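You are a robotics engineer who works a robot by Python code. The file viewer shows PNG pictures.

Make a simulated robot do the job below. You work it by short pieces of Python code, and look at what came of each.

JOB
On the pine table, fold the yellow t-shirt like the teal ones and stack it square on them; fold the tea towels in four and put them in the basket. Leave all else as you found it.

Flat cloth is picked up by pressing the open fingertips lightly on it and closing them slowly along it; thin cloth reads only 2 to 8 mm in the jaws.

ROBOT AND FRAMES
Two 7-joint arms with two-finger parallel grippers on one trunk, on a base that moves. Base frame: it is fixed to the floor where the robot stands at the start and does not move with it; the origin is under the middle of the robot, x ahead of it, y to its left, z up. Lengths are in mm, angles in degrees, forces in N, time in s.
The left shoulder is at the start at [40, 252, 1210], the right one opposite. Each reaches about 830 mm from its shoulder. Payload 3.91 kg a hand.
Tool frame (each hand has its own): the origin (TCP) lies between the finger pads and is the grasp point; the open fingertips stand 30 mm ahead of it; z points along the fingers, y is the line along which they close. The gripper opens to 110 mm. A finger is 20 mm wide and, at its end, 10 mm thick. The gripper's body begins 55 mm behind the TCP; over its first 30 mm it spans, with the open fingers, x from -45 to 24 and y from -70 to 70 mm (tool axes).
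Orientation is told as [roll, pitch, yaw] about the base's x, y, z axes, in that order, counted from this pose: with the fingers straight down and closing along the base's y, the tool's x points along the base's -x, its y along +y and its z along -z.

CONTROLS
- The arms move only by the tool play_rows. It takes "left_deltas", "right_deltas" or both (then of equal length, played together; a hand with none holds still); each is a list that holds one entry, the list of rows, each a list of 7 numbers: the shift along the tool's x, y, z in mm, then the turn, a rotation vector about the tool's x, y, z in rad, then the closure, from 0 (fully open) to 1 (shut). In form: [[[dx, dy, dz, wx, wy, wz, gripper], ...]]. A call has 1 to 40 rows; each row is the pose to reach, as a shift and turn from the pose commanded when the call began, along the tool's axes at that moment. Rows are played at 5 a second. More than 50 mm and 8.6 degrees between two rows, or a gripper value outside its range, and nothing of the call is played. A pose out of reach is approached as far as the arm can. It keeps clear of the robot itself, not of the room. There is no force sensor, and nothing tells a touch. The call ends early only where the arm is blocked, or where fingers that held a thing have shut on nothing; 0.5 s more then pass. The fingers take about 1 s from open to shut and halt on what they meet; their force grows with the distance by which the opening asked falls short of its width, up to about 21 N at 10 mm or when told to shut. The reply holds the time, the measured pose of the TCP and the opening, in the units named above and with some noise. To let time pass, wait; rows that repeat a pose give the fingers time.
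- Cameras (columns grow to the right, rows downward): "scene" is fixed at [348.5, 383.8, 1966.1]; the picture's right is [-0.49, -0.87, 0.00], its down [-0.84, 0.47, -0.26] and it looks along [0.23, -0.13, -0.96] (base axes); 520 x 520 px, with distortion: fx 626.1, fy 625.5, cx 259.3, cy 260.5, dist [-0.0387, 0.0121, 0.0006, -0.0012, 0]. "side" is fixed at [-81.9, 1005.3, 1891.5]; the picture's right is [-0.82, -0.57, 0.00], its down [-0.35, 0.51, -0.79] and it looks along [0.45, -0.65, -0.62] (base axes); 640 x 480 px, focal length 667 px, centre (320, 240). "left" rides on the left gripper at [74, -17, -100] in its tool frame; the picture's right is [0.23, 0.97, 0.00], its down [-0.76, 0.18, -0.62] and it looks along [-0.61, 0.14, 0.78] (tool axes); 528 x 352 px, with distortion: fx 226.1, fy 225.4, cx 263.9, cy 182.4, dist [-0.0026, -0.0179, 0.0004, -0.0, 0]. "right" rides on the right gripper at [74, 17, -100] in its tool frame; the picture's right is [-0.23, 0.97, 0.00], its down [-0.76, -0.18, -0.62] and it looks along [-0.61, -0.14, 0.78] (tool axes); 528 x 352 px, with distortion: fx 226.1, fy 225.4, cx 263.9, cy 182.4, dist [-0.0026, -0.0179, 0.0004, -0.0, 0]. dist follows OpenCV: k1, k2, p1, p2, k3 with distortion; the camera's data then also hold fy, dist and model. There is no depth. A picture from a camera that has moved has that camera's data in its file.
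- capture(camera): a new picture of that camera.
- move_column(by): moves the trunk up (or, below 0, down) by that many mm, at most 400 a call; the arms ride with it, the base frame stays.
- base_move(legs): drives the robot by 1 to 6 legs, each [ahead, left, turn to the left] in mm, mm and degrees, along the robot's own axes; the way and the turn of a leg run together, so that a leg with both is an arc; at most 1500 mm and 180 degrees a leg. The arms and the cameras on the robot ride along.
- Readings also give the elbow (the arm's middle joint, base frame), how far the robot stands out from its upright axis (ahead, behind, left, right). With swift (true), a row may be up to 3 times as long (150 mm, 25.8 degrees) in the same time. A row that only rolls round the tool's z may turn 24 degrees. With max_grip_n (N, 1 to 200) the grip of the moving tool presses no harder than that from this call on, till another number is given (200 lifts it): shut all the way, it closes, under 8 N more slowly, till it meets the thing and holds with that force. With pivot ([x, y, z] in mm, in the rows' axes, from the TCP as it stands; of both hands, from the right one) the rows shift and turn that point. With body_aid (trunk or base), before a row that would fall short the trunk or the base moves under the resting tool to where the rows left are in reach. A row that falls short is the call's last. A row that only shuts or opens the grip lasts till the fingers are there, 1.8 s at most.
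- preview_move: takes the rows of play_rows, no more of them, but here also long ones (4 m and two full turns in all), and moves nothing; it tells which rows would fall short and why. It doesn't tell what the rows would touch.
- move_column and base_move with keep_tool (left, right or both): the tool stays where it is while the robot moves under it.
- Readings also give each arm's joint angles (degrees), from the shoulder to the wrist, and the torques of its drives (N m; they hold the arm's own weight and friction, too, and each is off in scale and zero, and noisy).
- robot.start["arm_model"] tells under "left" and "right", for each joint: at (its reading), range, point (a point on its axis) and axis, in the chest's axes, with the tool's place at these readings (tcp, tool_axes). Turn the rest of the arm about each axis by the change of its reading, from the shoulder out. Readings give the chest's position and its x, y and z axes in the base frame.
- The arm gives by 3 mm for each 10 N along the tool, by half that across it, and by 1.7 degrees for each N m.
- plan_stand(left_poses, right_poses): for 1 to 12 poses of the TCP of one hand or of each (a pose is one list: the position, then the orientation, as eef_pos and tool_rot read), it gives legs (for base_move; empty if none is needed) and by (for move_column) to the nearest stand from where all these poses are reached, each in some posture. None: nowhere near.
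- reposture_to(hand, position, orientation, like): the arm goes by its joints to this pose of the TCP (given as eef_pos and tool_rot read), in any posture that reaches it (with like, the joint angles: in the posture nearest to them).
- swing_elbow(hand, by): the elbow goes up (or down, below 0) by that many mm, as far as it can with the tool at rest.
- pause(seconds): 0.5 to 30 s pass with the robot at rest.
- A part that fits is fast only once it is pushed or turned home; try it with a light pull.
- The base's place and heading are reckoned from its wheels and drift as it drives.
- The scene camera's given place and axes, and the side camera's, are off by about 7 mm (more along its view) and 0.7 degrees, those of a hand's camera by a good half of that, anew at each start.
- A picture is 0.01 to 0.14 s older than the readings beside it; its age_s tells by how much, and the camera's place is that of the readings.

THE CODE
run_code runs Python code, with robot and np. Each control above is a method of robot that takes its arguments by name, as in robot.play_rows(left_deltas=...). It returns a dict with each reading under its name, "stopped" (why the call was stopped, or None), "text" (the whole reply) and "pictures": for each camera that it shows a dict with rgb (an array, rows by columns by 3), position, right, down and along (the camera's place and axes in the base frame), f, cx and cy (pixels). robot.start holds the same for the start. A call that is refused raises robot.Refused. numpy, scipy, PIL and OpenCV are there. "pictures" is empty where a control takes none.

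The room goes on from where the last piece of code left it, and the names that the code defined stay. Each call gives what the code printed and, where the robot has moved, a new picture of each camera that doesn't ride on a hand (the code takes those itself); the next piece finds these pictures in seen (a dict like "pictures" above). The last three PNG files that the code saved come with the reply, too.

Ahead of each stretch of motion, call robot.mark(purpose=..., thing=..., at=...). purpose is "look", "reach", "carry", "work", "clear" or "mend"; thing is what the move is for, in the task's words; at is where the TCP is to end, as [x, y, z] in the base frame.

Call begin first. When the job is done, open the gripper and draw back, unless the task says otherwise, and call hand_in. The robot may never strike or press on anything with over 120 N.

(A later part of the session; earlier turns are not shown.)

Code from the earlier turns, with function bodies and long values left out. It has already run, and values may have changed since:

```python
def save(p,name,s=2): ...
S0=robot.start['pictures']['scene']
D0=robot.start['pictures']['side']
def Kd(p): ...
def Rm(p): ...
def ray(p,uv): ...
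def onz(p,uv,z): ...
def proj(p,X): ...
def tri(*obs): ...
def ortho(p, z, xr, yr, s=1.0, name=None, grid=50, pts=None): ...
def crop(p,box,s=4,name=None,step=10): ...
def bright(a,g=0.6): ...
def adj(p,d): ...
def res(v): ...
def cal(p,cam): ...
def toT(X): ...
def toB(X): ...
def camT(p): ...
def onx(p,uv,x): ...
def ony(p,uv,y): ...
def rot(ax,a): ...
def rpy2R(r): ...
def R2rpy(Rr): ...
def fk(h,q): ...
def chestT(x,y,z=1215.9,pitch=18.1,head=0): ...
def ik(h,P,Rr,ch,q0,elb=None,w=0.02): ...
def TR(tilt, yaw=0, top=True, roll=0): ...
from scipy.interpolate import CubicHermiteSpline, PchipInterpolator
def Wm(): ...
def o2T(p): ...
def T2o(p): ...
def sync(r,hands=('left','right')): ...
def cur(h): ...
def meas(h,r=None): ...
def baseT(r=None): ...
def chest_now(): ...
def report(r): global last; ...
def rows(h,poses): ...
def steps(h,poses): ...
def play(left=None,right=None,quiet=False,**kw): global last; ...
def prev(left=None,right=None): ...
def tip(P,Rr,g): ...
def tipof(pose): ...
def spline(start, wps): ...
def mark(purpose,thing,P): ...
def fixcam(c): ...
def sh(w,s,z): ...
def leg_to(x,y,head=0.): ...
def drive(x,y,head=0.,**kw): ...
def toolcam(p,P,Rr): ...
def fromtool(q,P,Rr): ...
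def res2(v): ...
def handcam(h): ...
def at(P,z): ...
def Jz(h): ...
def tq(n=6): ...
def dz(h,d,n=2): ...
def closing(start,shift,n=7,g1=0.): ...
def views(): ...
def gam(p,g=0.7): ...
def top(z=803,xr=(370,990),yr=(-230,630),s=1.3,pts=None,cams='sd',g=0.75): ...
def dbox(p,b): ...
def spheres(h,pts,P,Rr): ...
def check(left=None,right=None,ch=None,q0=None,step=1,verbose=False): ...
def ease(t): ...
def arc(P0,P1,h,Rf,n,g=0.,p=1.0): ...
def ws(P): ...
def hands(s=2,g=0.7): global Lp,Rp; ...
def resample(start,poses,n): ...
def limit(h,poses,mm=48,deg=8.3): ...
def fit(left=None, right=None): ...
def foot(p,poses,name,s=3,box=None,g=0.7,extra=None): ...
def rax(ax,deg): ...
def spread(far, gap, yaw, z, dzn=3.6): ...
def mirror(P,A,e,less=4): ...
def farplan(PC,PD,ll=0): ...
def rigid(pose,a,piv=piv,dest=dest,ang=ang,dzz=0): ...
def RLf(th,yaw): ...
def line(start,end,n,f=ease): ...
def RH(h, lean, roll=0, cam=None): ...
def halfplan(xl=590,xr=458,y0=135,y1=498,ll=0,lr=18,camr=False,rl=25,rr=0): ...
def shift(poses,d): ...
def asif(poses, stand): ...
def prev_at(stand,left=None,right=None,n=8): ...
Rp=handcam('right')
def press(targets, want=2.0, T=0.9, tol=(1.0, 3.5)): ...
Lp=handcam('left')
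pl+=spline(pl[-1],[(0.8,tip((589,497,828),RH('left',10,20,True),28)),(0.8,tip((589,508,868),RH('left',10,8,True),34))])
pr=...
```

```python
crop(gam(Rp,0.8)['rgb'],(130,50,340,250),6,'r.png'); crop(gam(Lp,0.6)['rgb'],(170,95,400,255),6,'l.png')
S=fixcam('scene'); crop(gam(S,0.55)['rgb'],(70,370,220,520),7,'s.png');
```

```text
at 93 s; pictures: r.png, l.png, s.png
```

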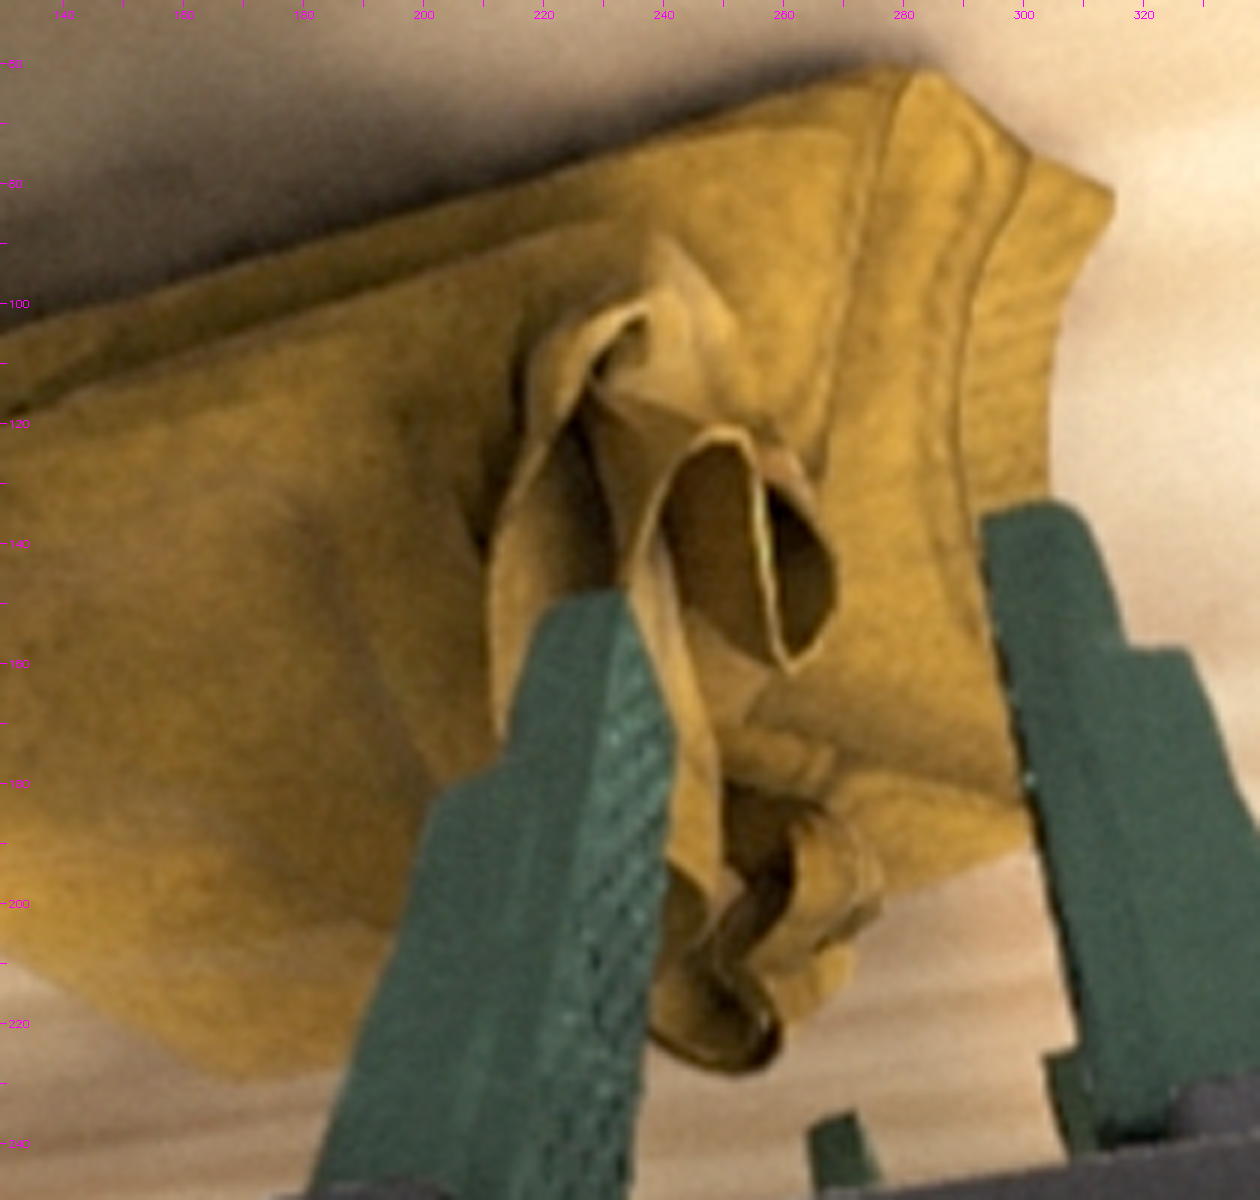

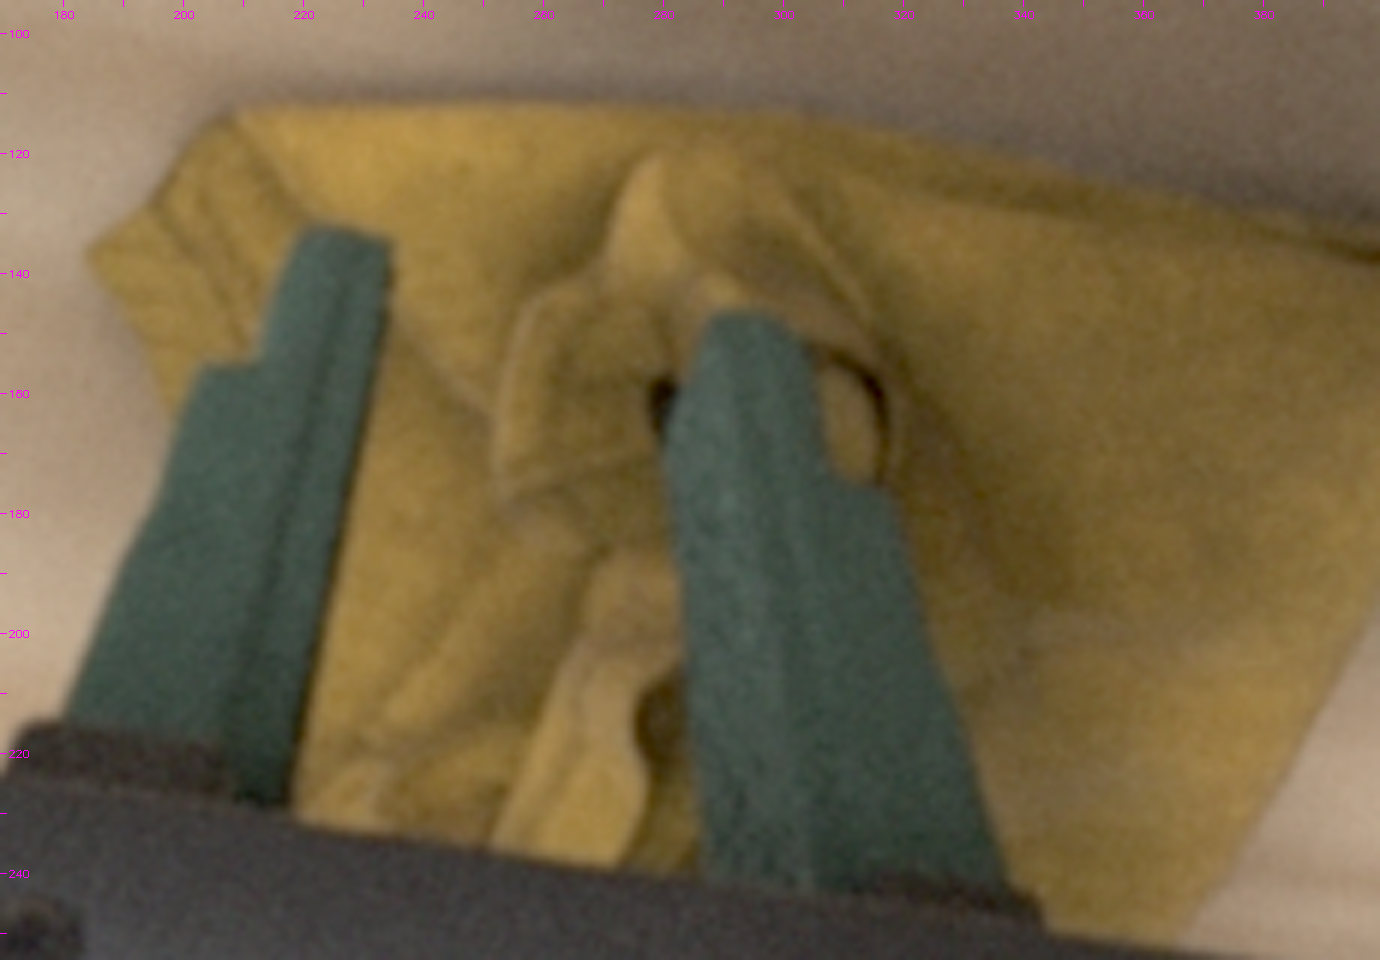

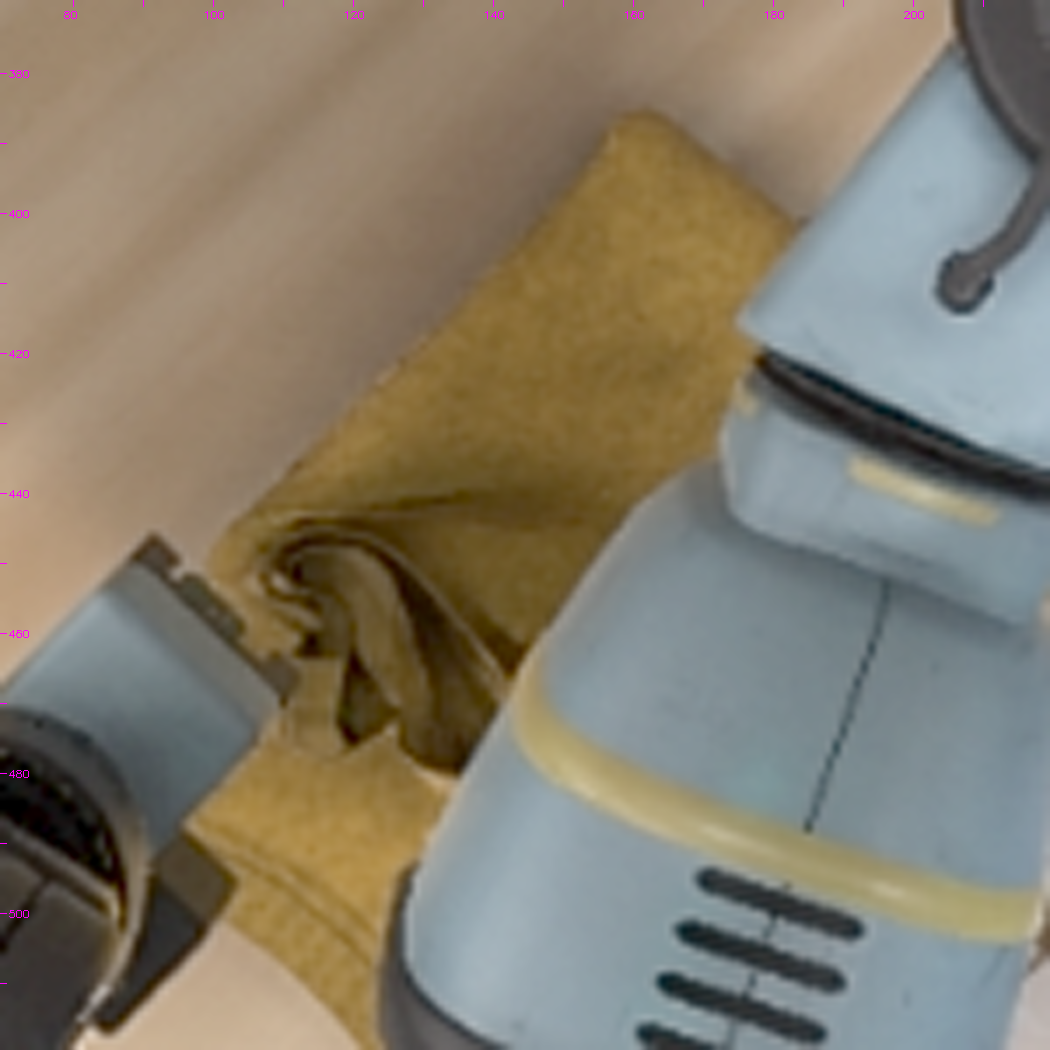

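```python
def stroke(h,x,ypin,gap,z,lean,dzs=7):
    th=np.degrees(np.arcsin(dzs/(gap+10)))
    Rr=RH(h,lean,-th,h=='left'); return tip((x,ypin+(gap/2+5)*np.cos(np.radians(th)),z+dzs/2),Rr,gap)
sL=lambda g,z: stroke('left',578,410,g,z,8); sR=lambda g,z: stroke('right',465,410,g,z,14)
pl=spline(cur('left'),[(1.0,tip((582,440,868),RH('left',9,-6,True),20)),(0.8,sL(18,826))])
pr=spline(cur('right'),[(1.0,tip((462,440,868),RH('right',14,-8,False),20)),(0.8,sR(18,826))])
check(pl+[sL(18,814),sL(100,814)],pr+[sR(18,814),sR(100,814)],step=1); prev(pl+[sL(18,814),sL(100,814)],pr+[sR(18,814),sR(100,814)])
mark('work','yellow t-shirt',sL(100,814)[0])
r=play(pl+line(pl[-1],sL(18,815),3),pr+line(pr[-1],sR(18,814),3)); hands(1.2)
```

```text
left ikerr 0.0 {'shelf': (99, 'cam', 2), 'upper': (414, 'fore', 4), 'wall': (308, 'cam', 0), 'table': (77, 'body', 9)} qmin [  90.    8. -102.   90.   62.  -91. -100.] qmax [ 95.  36. -94. 112.  66. -74. -93.]
right ikerr 0.0 {'shelf': (134, 'fore', 3), 'upper': (415, 'fore', 2), 'wall': (417, 'fore', 3), 'table': (79, 'body', 9)} qmin [  89.   -8. -109.  103.   43.  -88.  114.] qmax [  95.   16. -103.  121.   62.  -72.  117.]
arm-arm (25, 'wrist', 'fore', 10)
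left rows 11 max step [46.9 10.8]
right rows 11 max step [46.8 10.8]
every row is in reach
t 95.7 stopped None base [ 1.404e+02  3.929e+02 -2.000e-01] chest z 1215.6
  left tip [577.7 423.3 818.5] err [-0.4 -0.3 -0.1] ang 0.3 gap 18.0 elb [ 501.  664. 1108.] q [  91    8 -102   91   64  -91  -93] tq [16.34, -1.68, 6.67, 1.97, -0.18, -0.19, 0.1]
  right tip [464.4 423.9 817.4] err [-0.7  0.3 -0.1] ang 0.2 gap 17.7 elb [ 488.   80. 1095.] q [  89   16 -109  120   42  -72  117] tq [12.57, -0.79, 8.04, 4.07, -0.15, 0.0, -0.33]
at 96 s; pictures: scene, side, l.png, r.png
```

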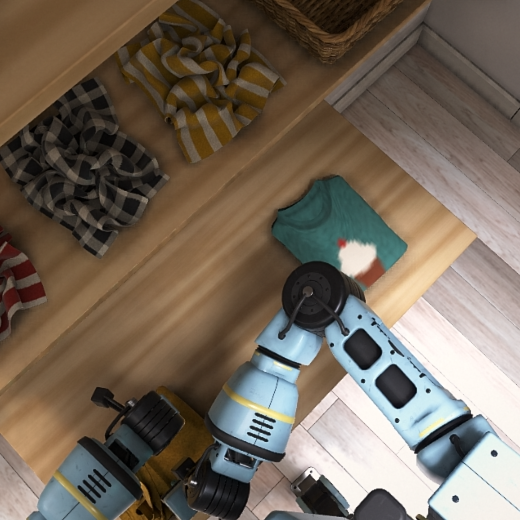

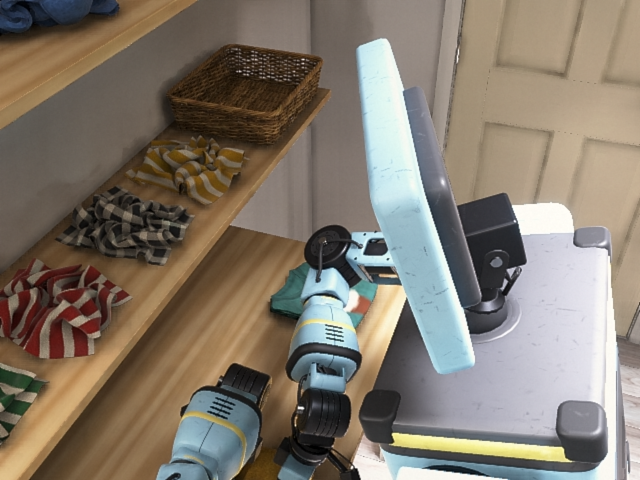

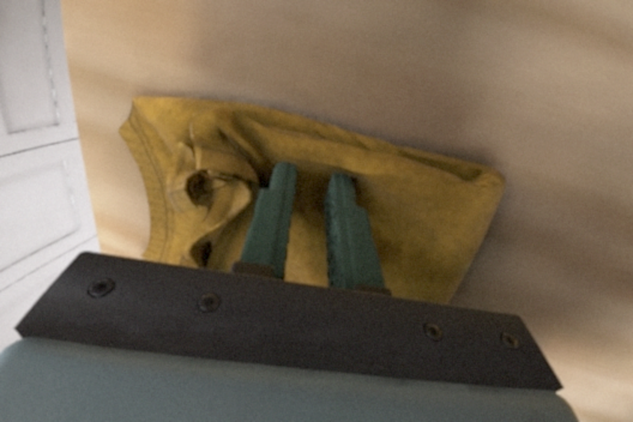

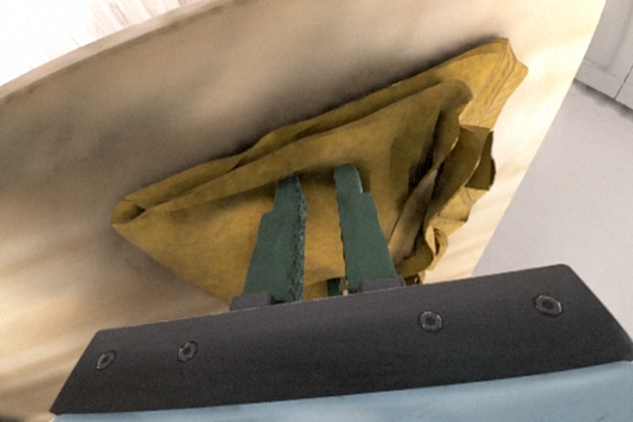

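```python
zl,zr=811.5,810.5
for k in range(3):
    r=play([sL(18,zl)],[sR(18,zr)],quiet=True)
    e={h:(meas(h)[0]-cur(h)[0])[2] for h in('left','right')}; print(zl,zr,e)
    if e['left']>0.5 and e['right']>0.5: break
    if k<2:
        if e['left']<=0.5: zl-=2.5
        if e['right']<=0.5: zr-=2.5
G=np.linspace(18,106,10)[1:]
pl=[sL(g,zl-1.0*i/8) for i,g in enumerate(G)]; pr=[sR(g,zr-1.0*i/8) for i,g in enumerate(G)]
r=play(pl,pr); hands(1.5)
```

```text
811.5 810.5 {'left': np.float64(0.7353119611218517), 'right': np.float64(0.8154560842763203)}
t 98.7 stopped None base [ 1.404e+02  3.929e+02 -2.000e-01] chest z 1215.5
  left tip [578.  467.2 814.2] err [-0.  -0.6  0.2] ang 0.2 gap 106.4 elb [ 485.  747. 1109.] q [  91   23 -100  102   62  -80  -95] tq [15.81, -0.37, 6.41, 2.07, -0.11, -0.3, 0.13]
  right tip [464.6 467.3 813.3] err [-0.4 -0.5  0.3] ang 0.2 gap 106.4 elb [ 494.  166. 1095.] q [  90    1 -108  107   52  -82  114] tq [11.97, -1.99, 8.63, 3.77, -0.28, 0.06, -0.24]
at 99 s; pictures: scene, side, l.png, r.png
```

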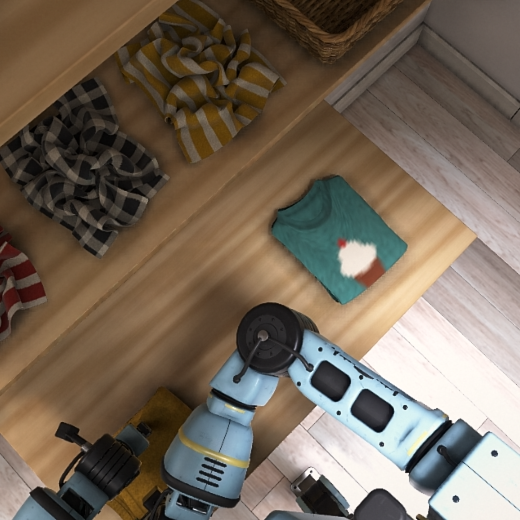

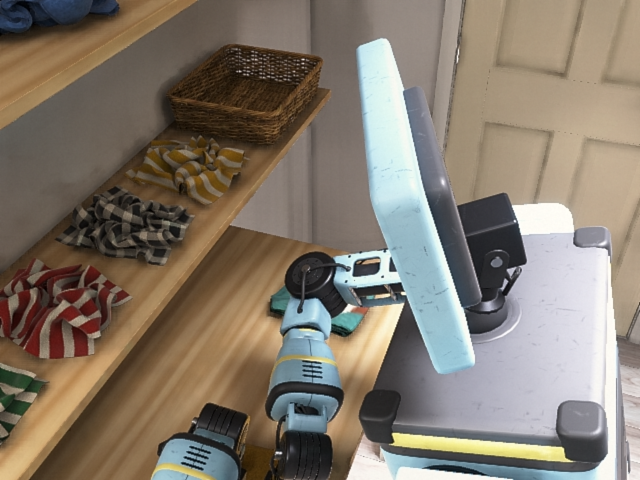

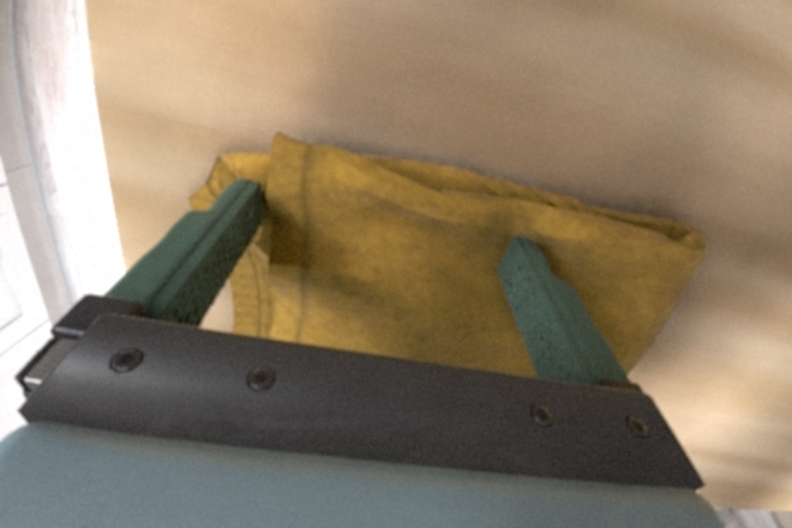

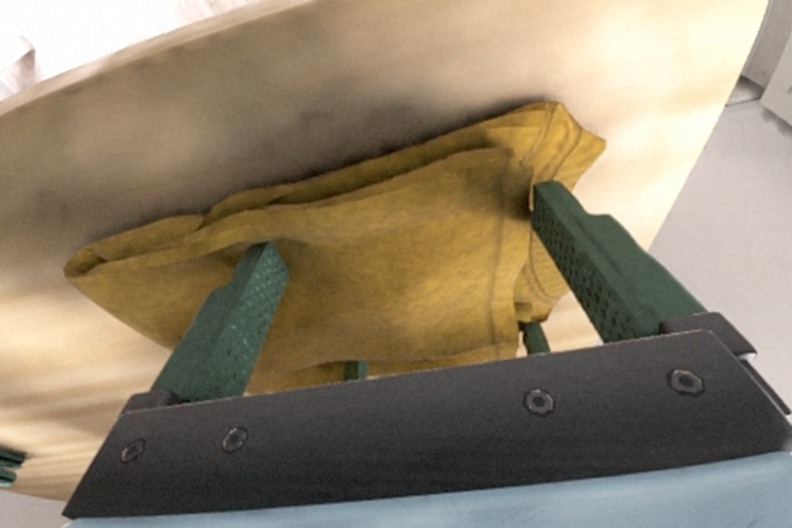

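```python
def foldgrip(h,x,yin,gap,z,lean,dzo):
    # inner fingertip centre at (yin, z); outer one dzo lower, toward -y
    th=np.degrees(np.arcsin(dzo/(gap+10)))
    Rr=RH(h,lean,-th,h=='left'); return tip((x,yin-(gap/2+5)*np.cos(np.radians(th)),z-dzo/2),Rr,gap)
l0,r0=cur('left'),cur('right')
pl=spline(l0,[(0.6,(l0[0]+[0,-2,26],l0[1],100)),(1.3,foldgrip('left',587,386,52,842,6,11))])
pr=spline(r0,[(0.6,(r0[0]+[0,-2,26],r0[1],100)),(1.3,foldgrip('right',464,381,52,842,13,11))])
check(pl,pr,step=2); prev(pl,pr)
mark('reach','yellow t-shirt',pl[-1][0])
r=play(pl,pr)
Lp=handcam('left'); Rp=handcam('right')
foot(Lp,[foldgrip('left',587,386,52,812,6,11)],'l.png',3,(30,30,450,260)); foot(Rp,[foldgrip('right',464,381,52,812,13,11)],'r.png',3,(110,0,528,260))
S=fixcam('scene'); ortho(gam(S,0.6),812,(380,720),(200,600),2.5,'so.png',grid=50);
```

```text
left ikerr 0.0 {'shelf': (101, 'wrist', 9), 'upper': (427, 'fore', 5), 'wall': (300, 'cam', 9), 'table': (102, 'body', 9)} qmin [ 92.  -1. -99.  80.  63. -89. -96.] qmax [ 93.  23. -98. 104.  69. -82. -94.]
right ikerr 0.0 {'shelf': (141, 'fore', 3), 'upper': (436, 'fore', 5), 'wall': (423, 'fore', 3), 'table': (103, 'body', 9)} qmin [  91.    1. -109.  109.   46.  -84.  112.] qmax [  93.   26. -105.  129.   54.  -74.  115.]
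arm-arm (24, 'wrist', 'fore', 0)
left rows 10 max step [24.6  1.5]
right rows 10 max step [25.6  1.5]
every row is in reach
t 101.2 stopped None base [ 1.403e+02  3.929e+02 -2.000e-01] chest z 1215.7
  left tip [587.1 355.7 836.9] err [0.2 0.2 0.4] ang 0.2 gap 52.0 elb [ 500.  612. 1114.] q [ 92  -1 -98  80  68 -90 -97] tq [16.62, -1.75, 6.57, 1.99, -0.24, -0.05, 0.14]
  right tip [464.  350.4 836.6] err [ 0.  -0.   0.1] ang 0.1 gap 52.0 elb [ 480.   20. 1121.] q [  94   26 -110  129   47  -74  113] tq [11.79, 0.42, 7.71, 4.1, -0.34, -0.07, -0.23]
at 101 s; pictures: scene, side, l.png, r.png, so.png
```

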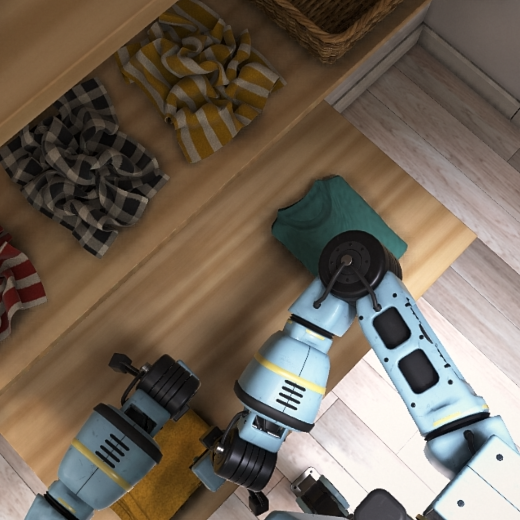

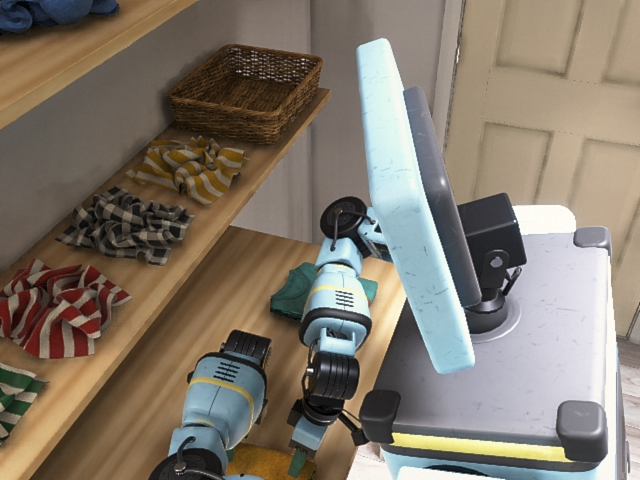

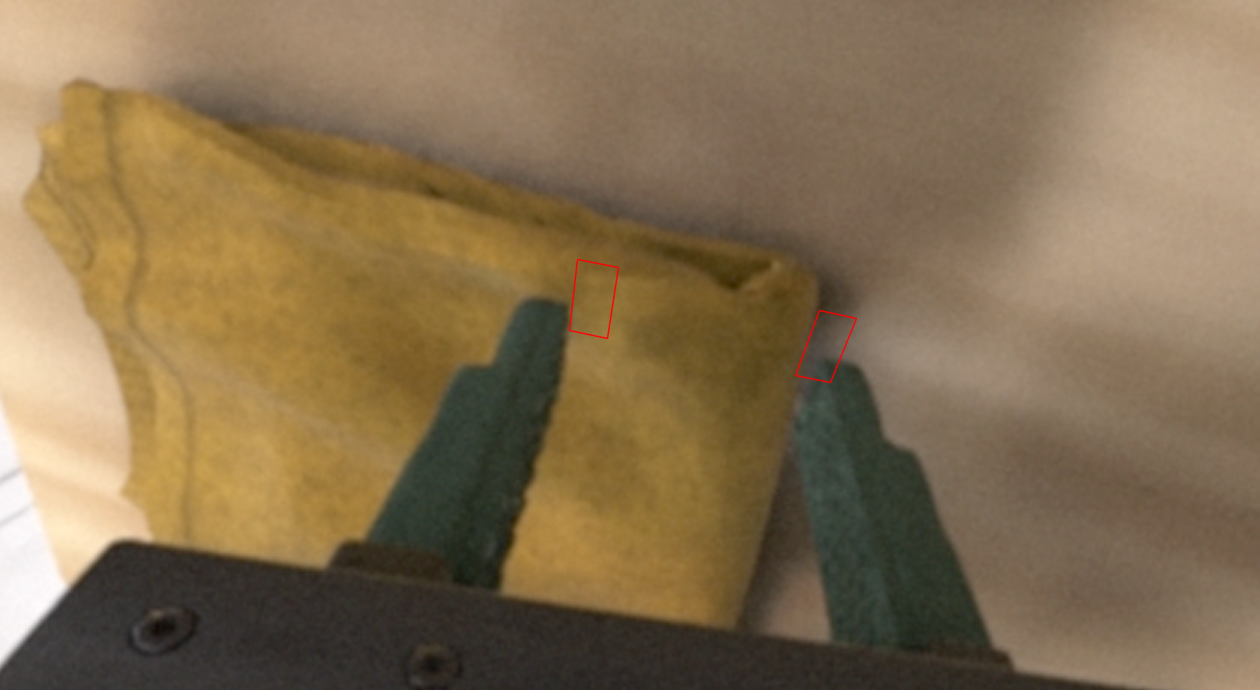

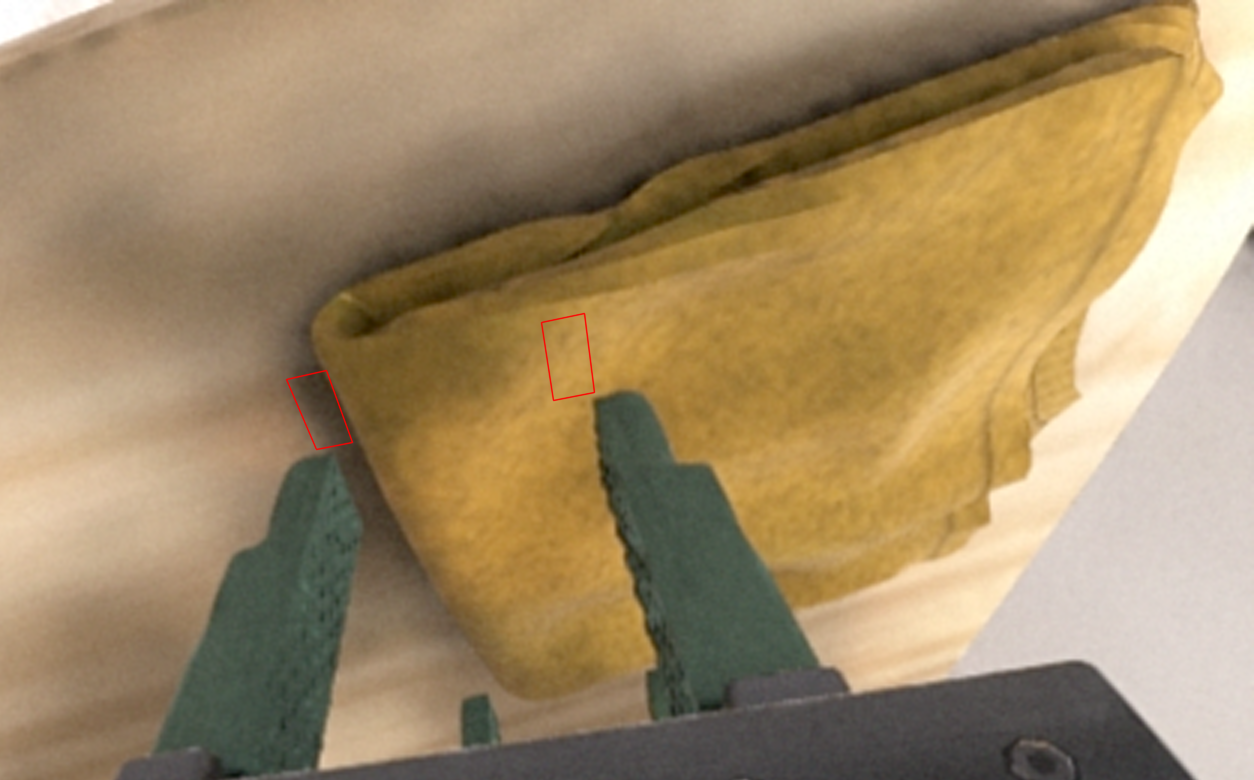

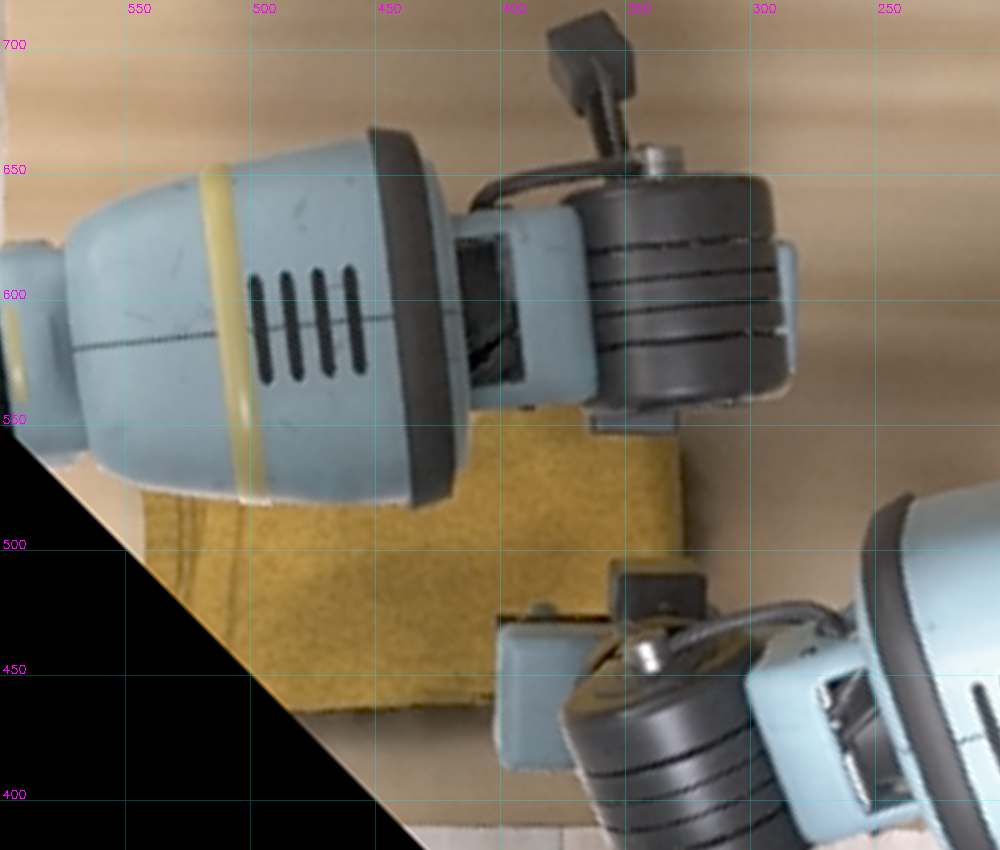

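```python
gl=lambda g,z: foldgrip('left',586,384,g,z,6,8); gr=lambda g,z: foldgrip('right',465,379,g,z,13,8)
press({'left':gl(52,807.5),'right':gr(52,807.5)},want=1.6,T=1.0,tol=(0.7,3.2))
zl=tipof(cur('left'))[2]+4; zr=tipof(cur('right'))[2]+4
G=np.linspace(52,17,8)[1:]
pl=[gl(g,zl) for g in G]; pr=[gr(g,zr) for g in G]
pl+=[(pl[-1][0],pl[-1][1],g) for g in(9,0)]; pr+=[(pr[-1][0],pr[-1][1],g) for g in(9,0)]
r=play(pl,pr); hands(1.5)
```

```text
give {'left': np.float64(1.5), 'right': np.float64(1.2)}
t 105.7 stopped None base [ 1.404e+02  3.929e+02 -2.000e-01] chest z 1216.4
  left tip [585.3 370.7 806.5] err [-0.7 -0.6  2.9] ang 0.5 gap 10.9 elb [ 493.  592. 1100.] q [  90   -4 -102   74   66  -92  -98] tq [14.28, -2.03, 4.48, 1.31, -0.27, 0.41, 0.15]
  right tip [465.3 367.1 806.7] err [0.3 0.8 3.1] ang 0.5 gap 11.2 elb [ 464.    9. 1095.] q [  88   28 -111  126   38  -64  112] tq [9.08, 0.6, 4.8, 3.91, 0.57, -0.28, -0.27]
at 107 s; pictures: scene, side, l.png, r.png
```

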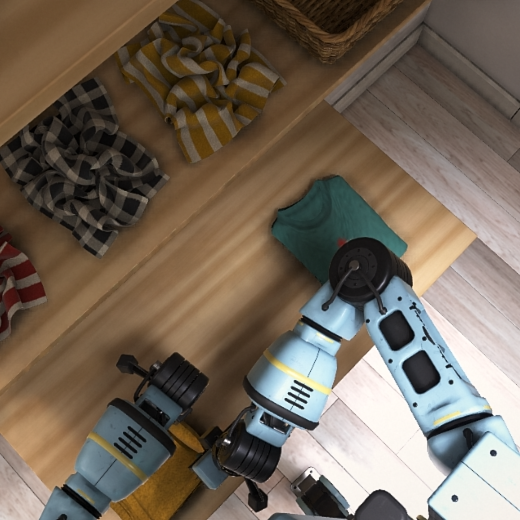

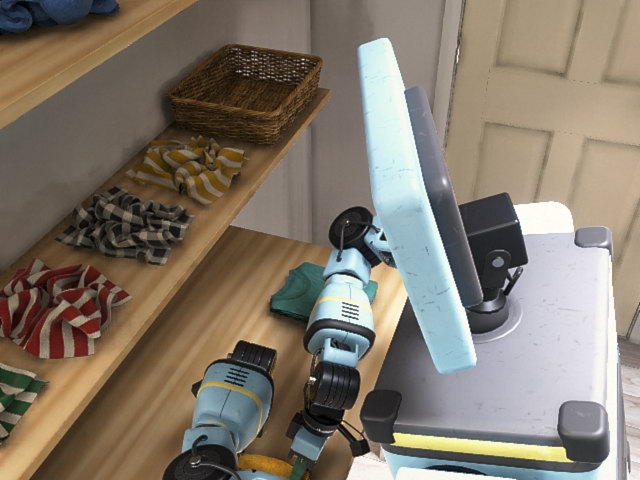

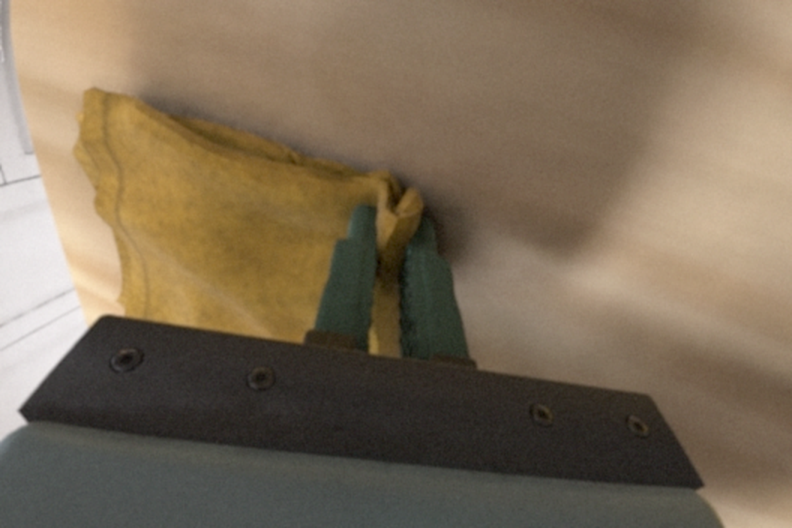

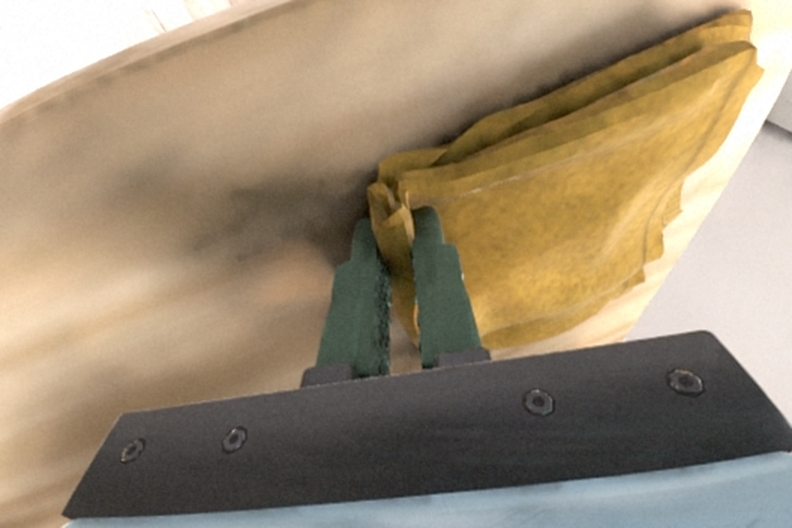

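```python
pL0,pR0=tipof(cur('left')),tipof(cur('right')); C0=(pL0+pR0)/2; half=(pL0-pR0)/2; roll0=-np.degrees(np.arcsin(8/27))
def pack(C,psi,roll,g=0):
    Z=rot('z',psi); C=np.array(C,float)
    return tip(C+Z@half,Z@RH('left',6,roll,True),g),tip(C-Z@half,Z@RH('right',13,roll,False),g)
def packpath(keys,n=None):
    # keys: (t, x,y,z, psi, roll)
    K=np.array(keys,float); d=PchipInterpolator(K[:,0],K[:,1:]).derivative()(K[:,0]); d[0]=0; d[-1]=0
    f=CubicHermiteSpline(K[:,0],K[:,1:],d); n=n or int(round(K[-1,0]*5))
    ps=[pack(f(t)[:3],f(t)[3],f(t)[4]) for t in np.linspace(0,K[-1,0],n+1)[1:]]
    return [p[0] for p in ps],[p[1] for p in ps]
print(C0,half)
pl,pr=packpath([(0,*C0,0,roll0),(1.2,522,392,890,3,-8),(2.4,518,408,990,22,5),(3.6,535,405,1040,58,25),(4.8,560,395,1050,85.3,42)])
check(pl,pr); prev(pl,pr)
```

```text
[525.5        368.60620304 803.5       ] [60.5  2.5  0. ]
left ikerr 0.0 {'shelf': (38, 'cam', 9), 'upper': (322, 'wrist', 13), 'wall': (301, 'cam', 0), 'table': (65, 'body', 0)} qmin [  90.   -3. -101.   75.   45. -115.  -98.] qmax [100.  30. -75. 134.  77. -92.   6.]
right ikerr 0.0 {'shelf': (134, 'fore', 7), 'upper': (277, 'fore', 18), 'wall': (412, 'fore', 10), 'table': (66, 'body', 0)} qmin [  88.   14. -111.  125.   39.  -93.   29.] qmax [126.  29. -95. 140.  81. -65. 113.]
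arm-arm (38, 'wrist', 'wrist', 0)
left rows 24 max step [20.4  7.6]
right rows 24 max step [19.9  7.6]
every row is in reach
at 108 s; pictures: scene, side
```

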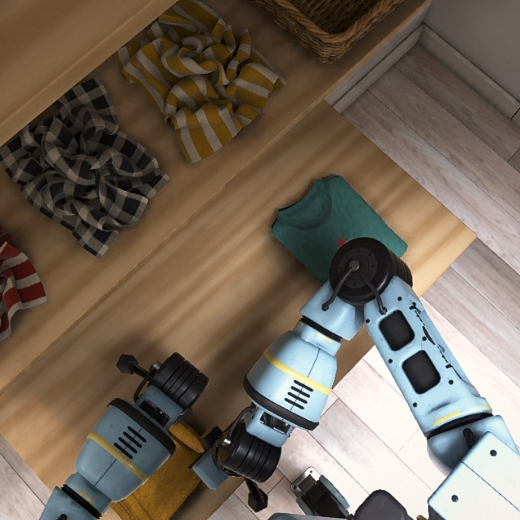

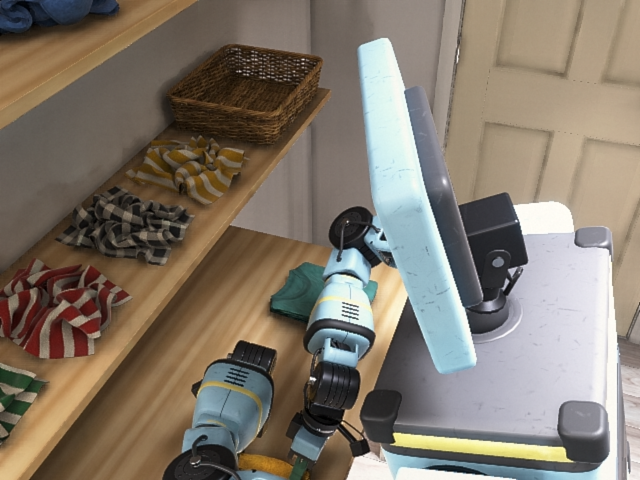

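```python
pl,pr=packpath([(0,*C0,0,roll0),(1.2,521,395,892,1,-8),(2.4,514,412,995,18,4),(3.7,532,406,1048,56,24),(5.0,560,395,1058,85.3,42)])
mark('carry','yellow t-shirt',pl[-1][0])
r=play(pl,pr); hands(1.5)
```

```text
t 113.2 stopped None base [ 1.403e+02  3.929e+02 -2.000e-01] chest z 1216.4
  left tip [ 562.2  454.8 1058.5] err [-0.2 -0.5  0.5] ang 0.3 gap 8.8 elb [ 502.  740. 1232.] q [ 112   22  -91  134   54 -105   15] tq [13.71, 1.21, 6.27, -0.32, -0.48, -0.67, 0.09]
  right tip [ 557.8  335.1 1057.9] err [ 0.2  0.6 -0.2] ang 0.4 gap 8.8 elb [ 475.    5. 1292.] q [ 125   29 -104  140   51  -82   27] tq [11.9, 1.3, 7.4, -0.45, -0.6, -0.73, -0.38]
at 113 s; pictures: scene, side, l.png, r.png
```

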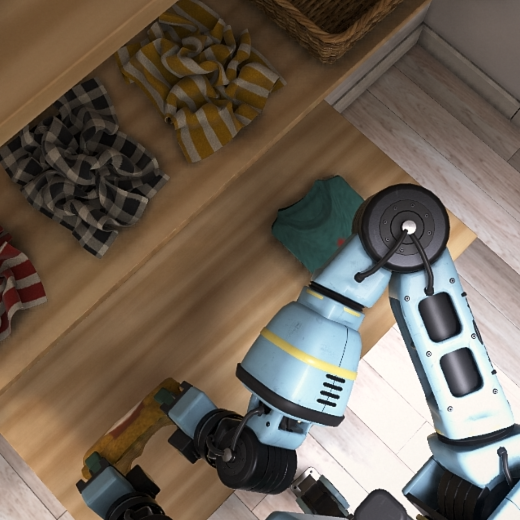

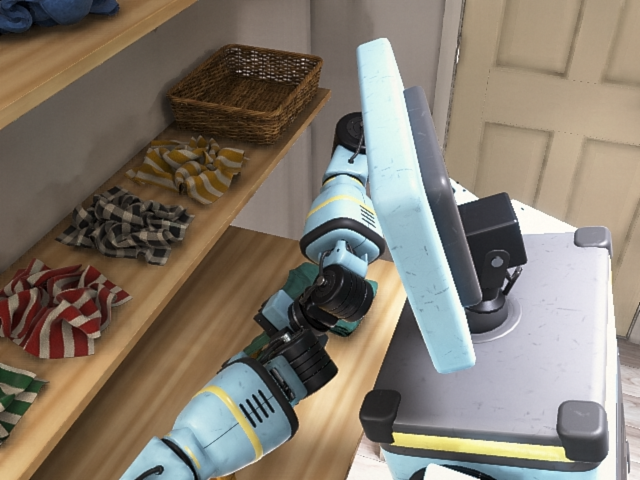

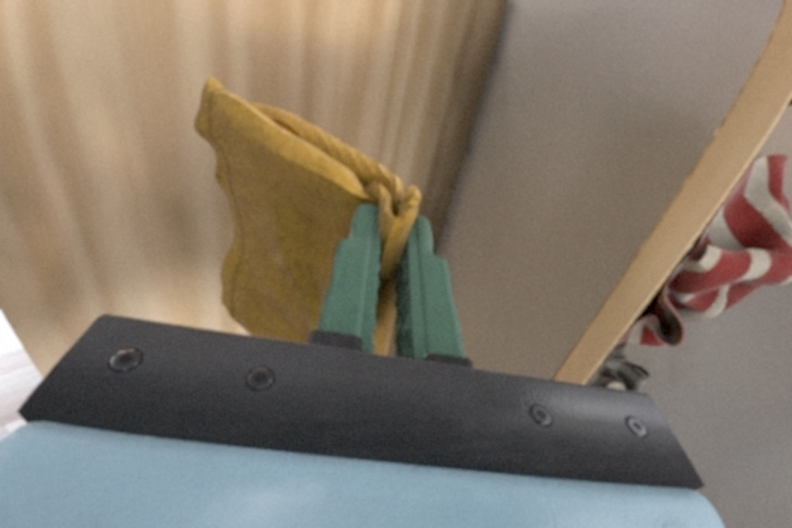

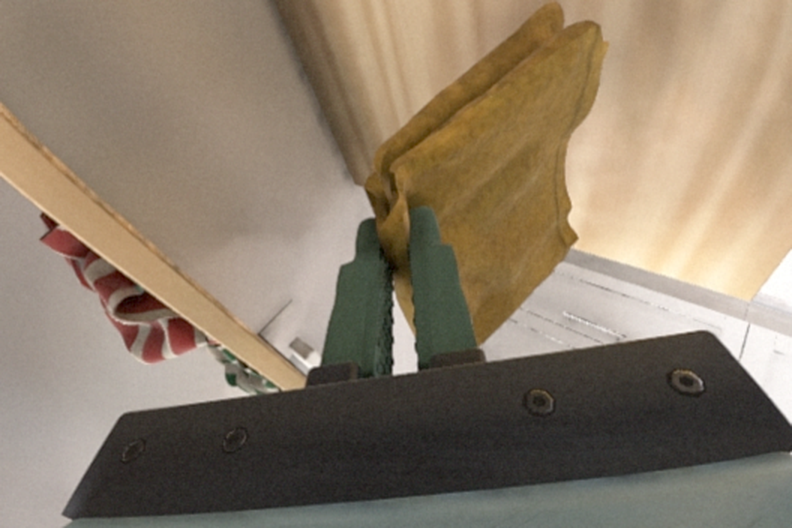

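```python
mark('carry','yellow t-shirt',np.array([535,-30,1080.]))
r=drive(118,-95,0); hands(1.5)
S,D=fixcam('scene'),fixcam('side'); crop(gam(D,0.6)['rgb'],(230,140,430,360),5,'d.png');
```

```text
leg [-2.150e+01 -4.879e+02  2.000e-01]
t 118.4 stopped None base [120.9 -94.1   0.7] chest z 1216.4
  left tip [ 540.8  -26.9 1058.3] err [0. 0. 0.] ang 0.0 gap 8.8 elb [ 476.  258. 1232.] q [ 112   22  -91  134   54 -105   15] tq [14.01, 1.51, 6.04, -0.16, -0.58, -0.63, 0.13]
  right tip [ 537.7 -146.6 1058. ] err [0. 0. 0.] ang 0.0 gap 8.8 elb [ 460. -478. 1292.] q [ 125   29 -104  140   51  -82   27] tq [12.43, 0.71, 7.46, -0.28, -0.49, -0.9, -0.31]
at 120 s; pictures: scene, side, l.png, r.png, d.png
```

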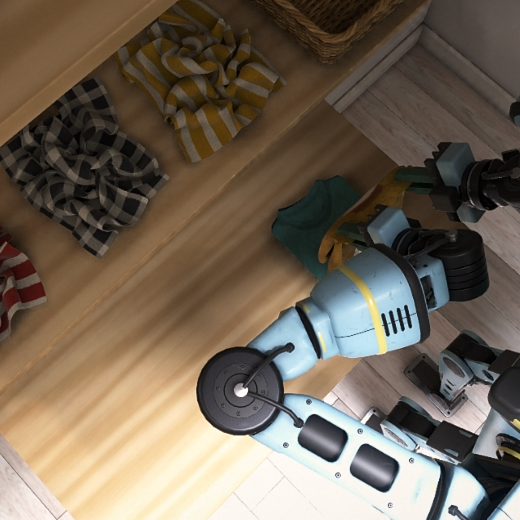

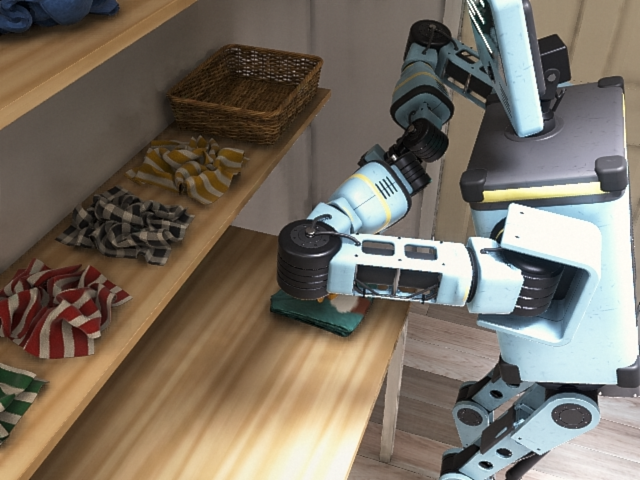

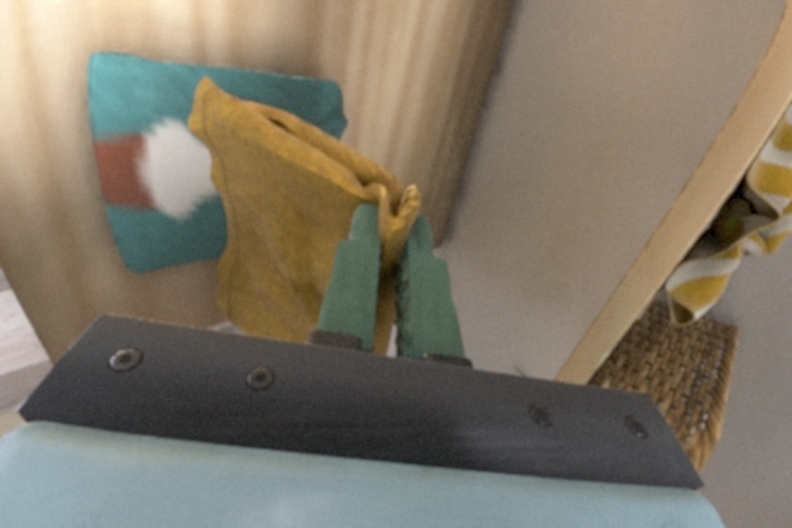

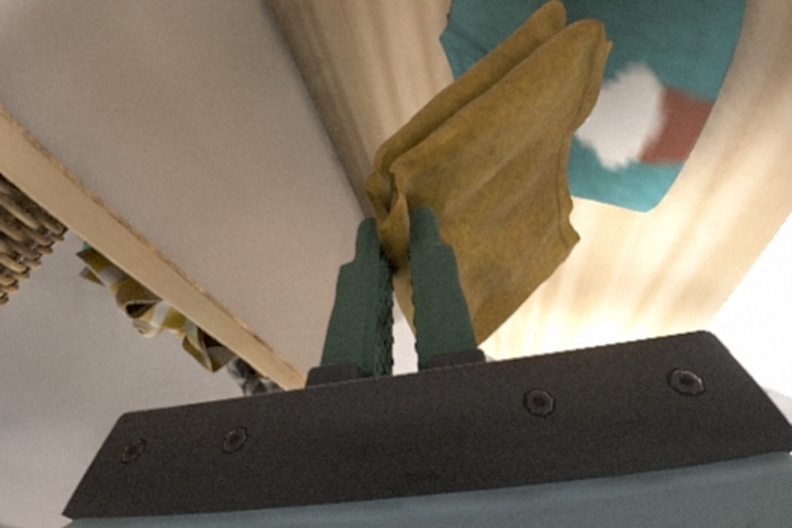

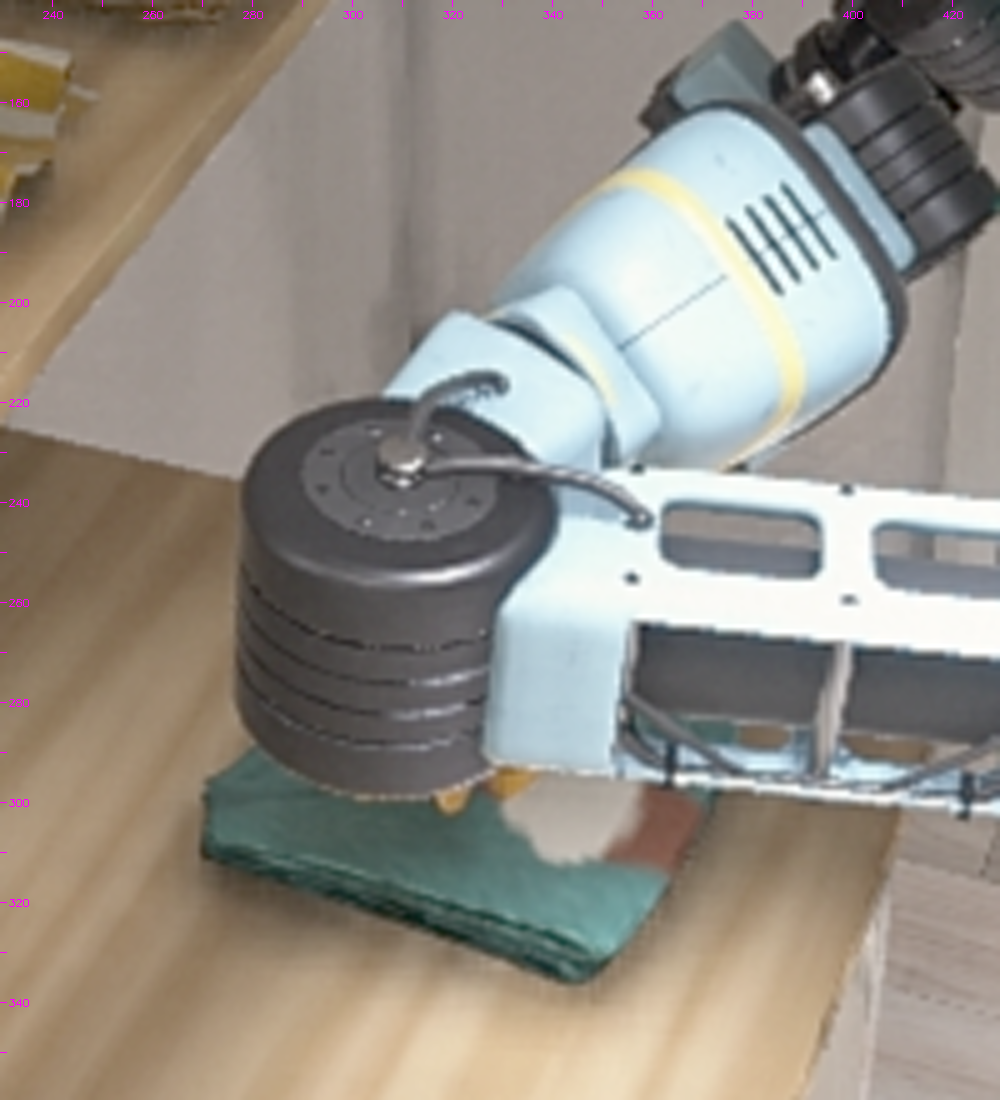

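```python
S0T=camT(cal(S0,'scene')); D0T=camT(cal(D0,'side'))
tc=[onz(S0T,uv,829) for uv in[(271,231),(339,175),(408,245),(342,304),(277,210),(316,179)]]; print(np.round(tc))
print('L',[onz(Lp,uv,829).round() for uv in((59,35),(86,181),(226,53))]); print('R',[onz(Rp,uv,829).round() for uv in((433,142),(293,26))])
print('cream edge',tri((Lp,(119,146)),(Rp,(423,41))))
print('hem/collar tips',tri((Lp,(137,51)),(Rp,(386,160))))
a=ortho(gam(S0T),829,(440,730),(-220,40),3,'a.png',grid=20); ortho(gam(Lp),829,(440,730),(-220,40),3,'b.png',grid=20,pts=tc); ortho(gam(Rp),829,(440,730),(-220,40),3,'c.png',grid=20,pts=tc);
```

```text
[[ 672.   -7.  829.]
 [ 659. -184.  829.]
 [ 468. -171.  829.]
 [ 480.    1.  829.]
 [ 694.  -46.  829.]
 [ 685. -146.  829.]]
L [array([472.,   3., 829.]), array([ 458., -169.,  829.]), array([670.,  -3., 829.])]
R [array([472.,  10., 829.]), array([ 676., -139.,  829.])]
cream edge (array([ 506.8, -123. ,  836.3]), [2.7, 2.7])
hem/collar tips (array([516.4,   2.1, 894.4]), [6.6, 6.6])
at 120 s; pictures: a.png, b.png, c.png
```

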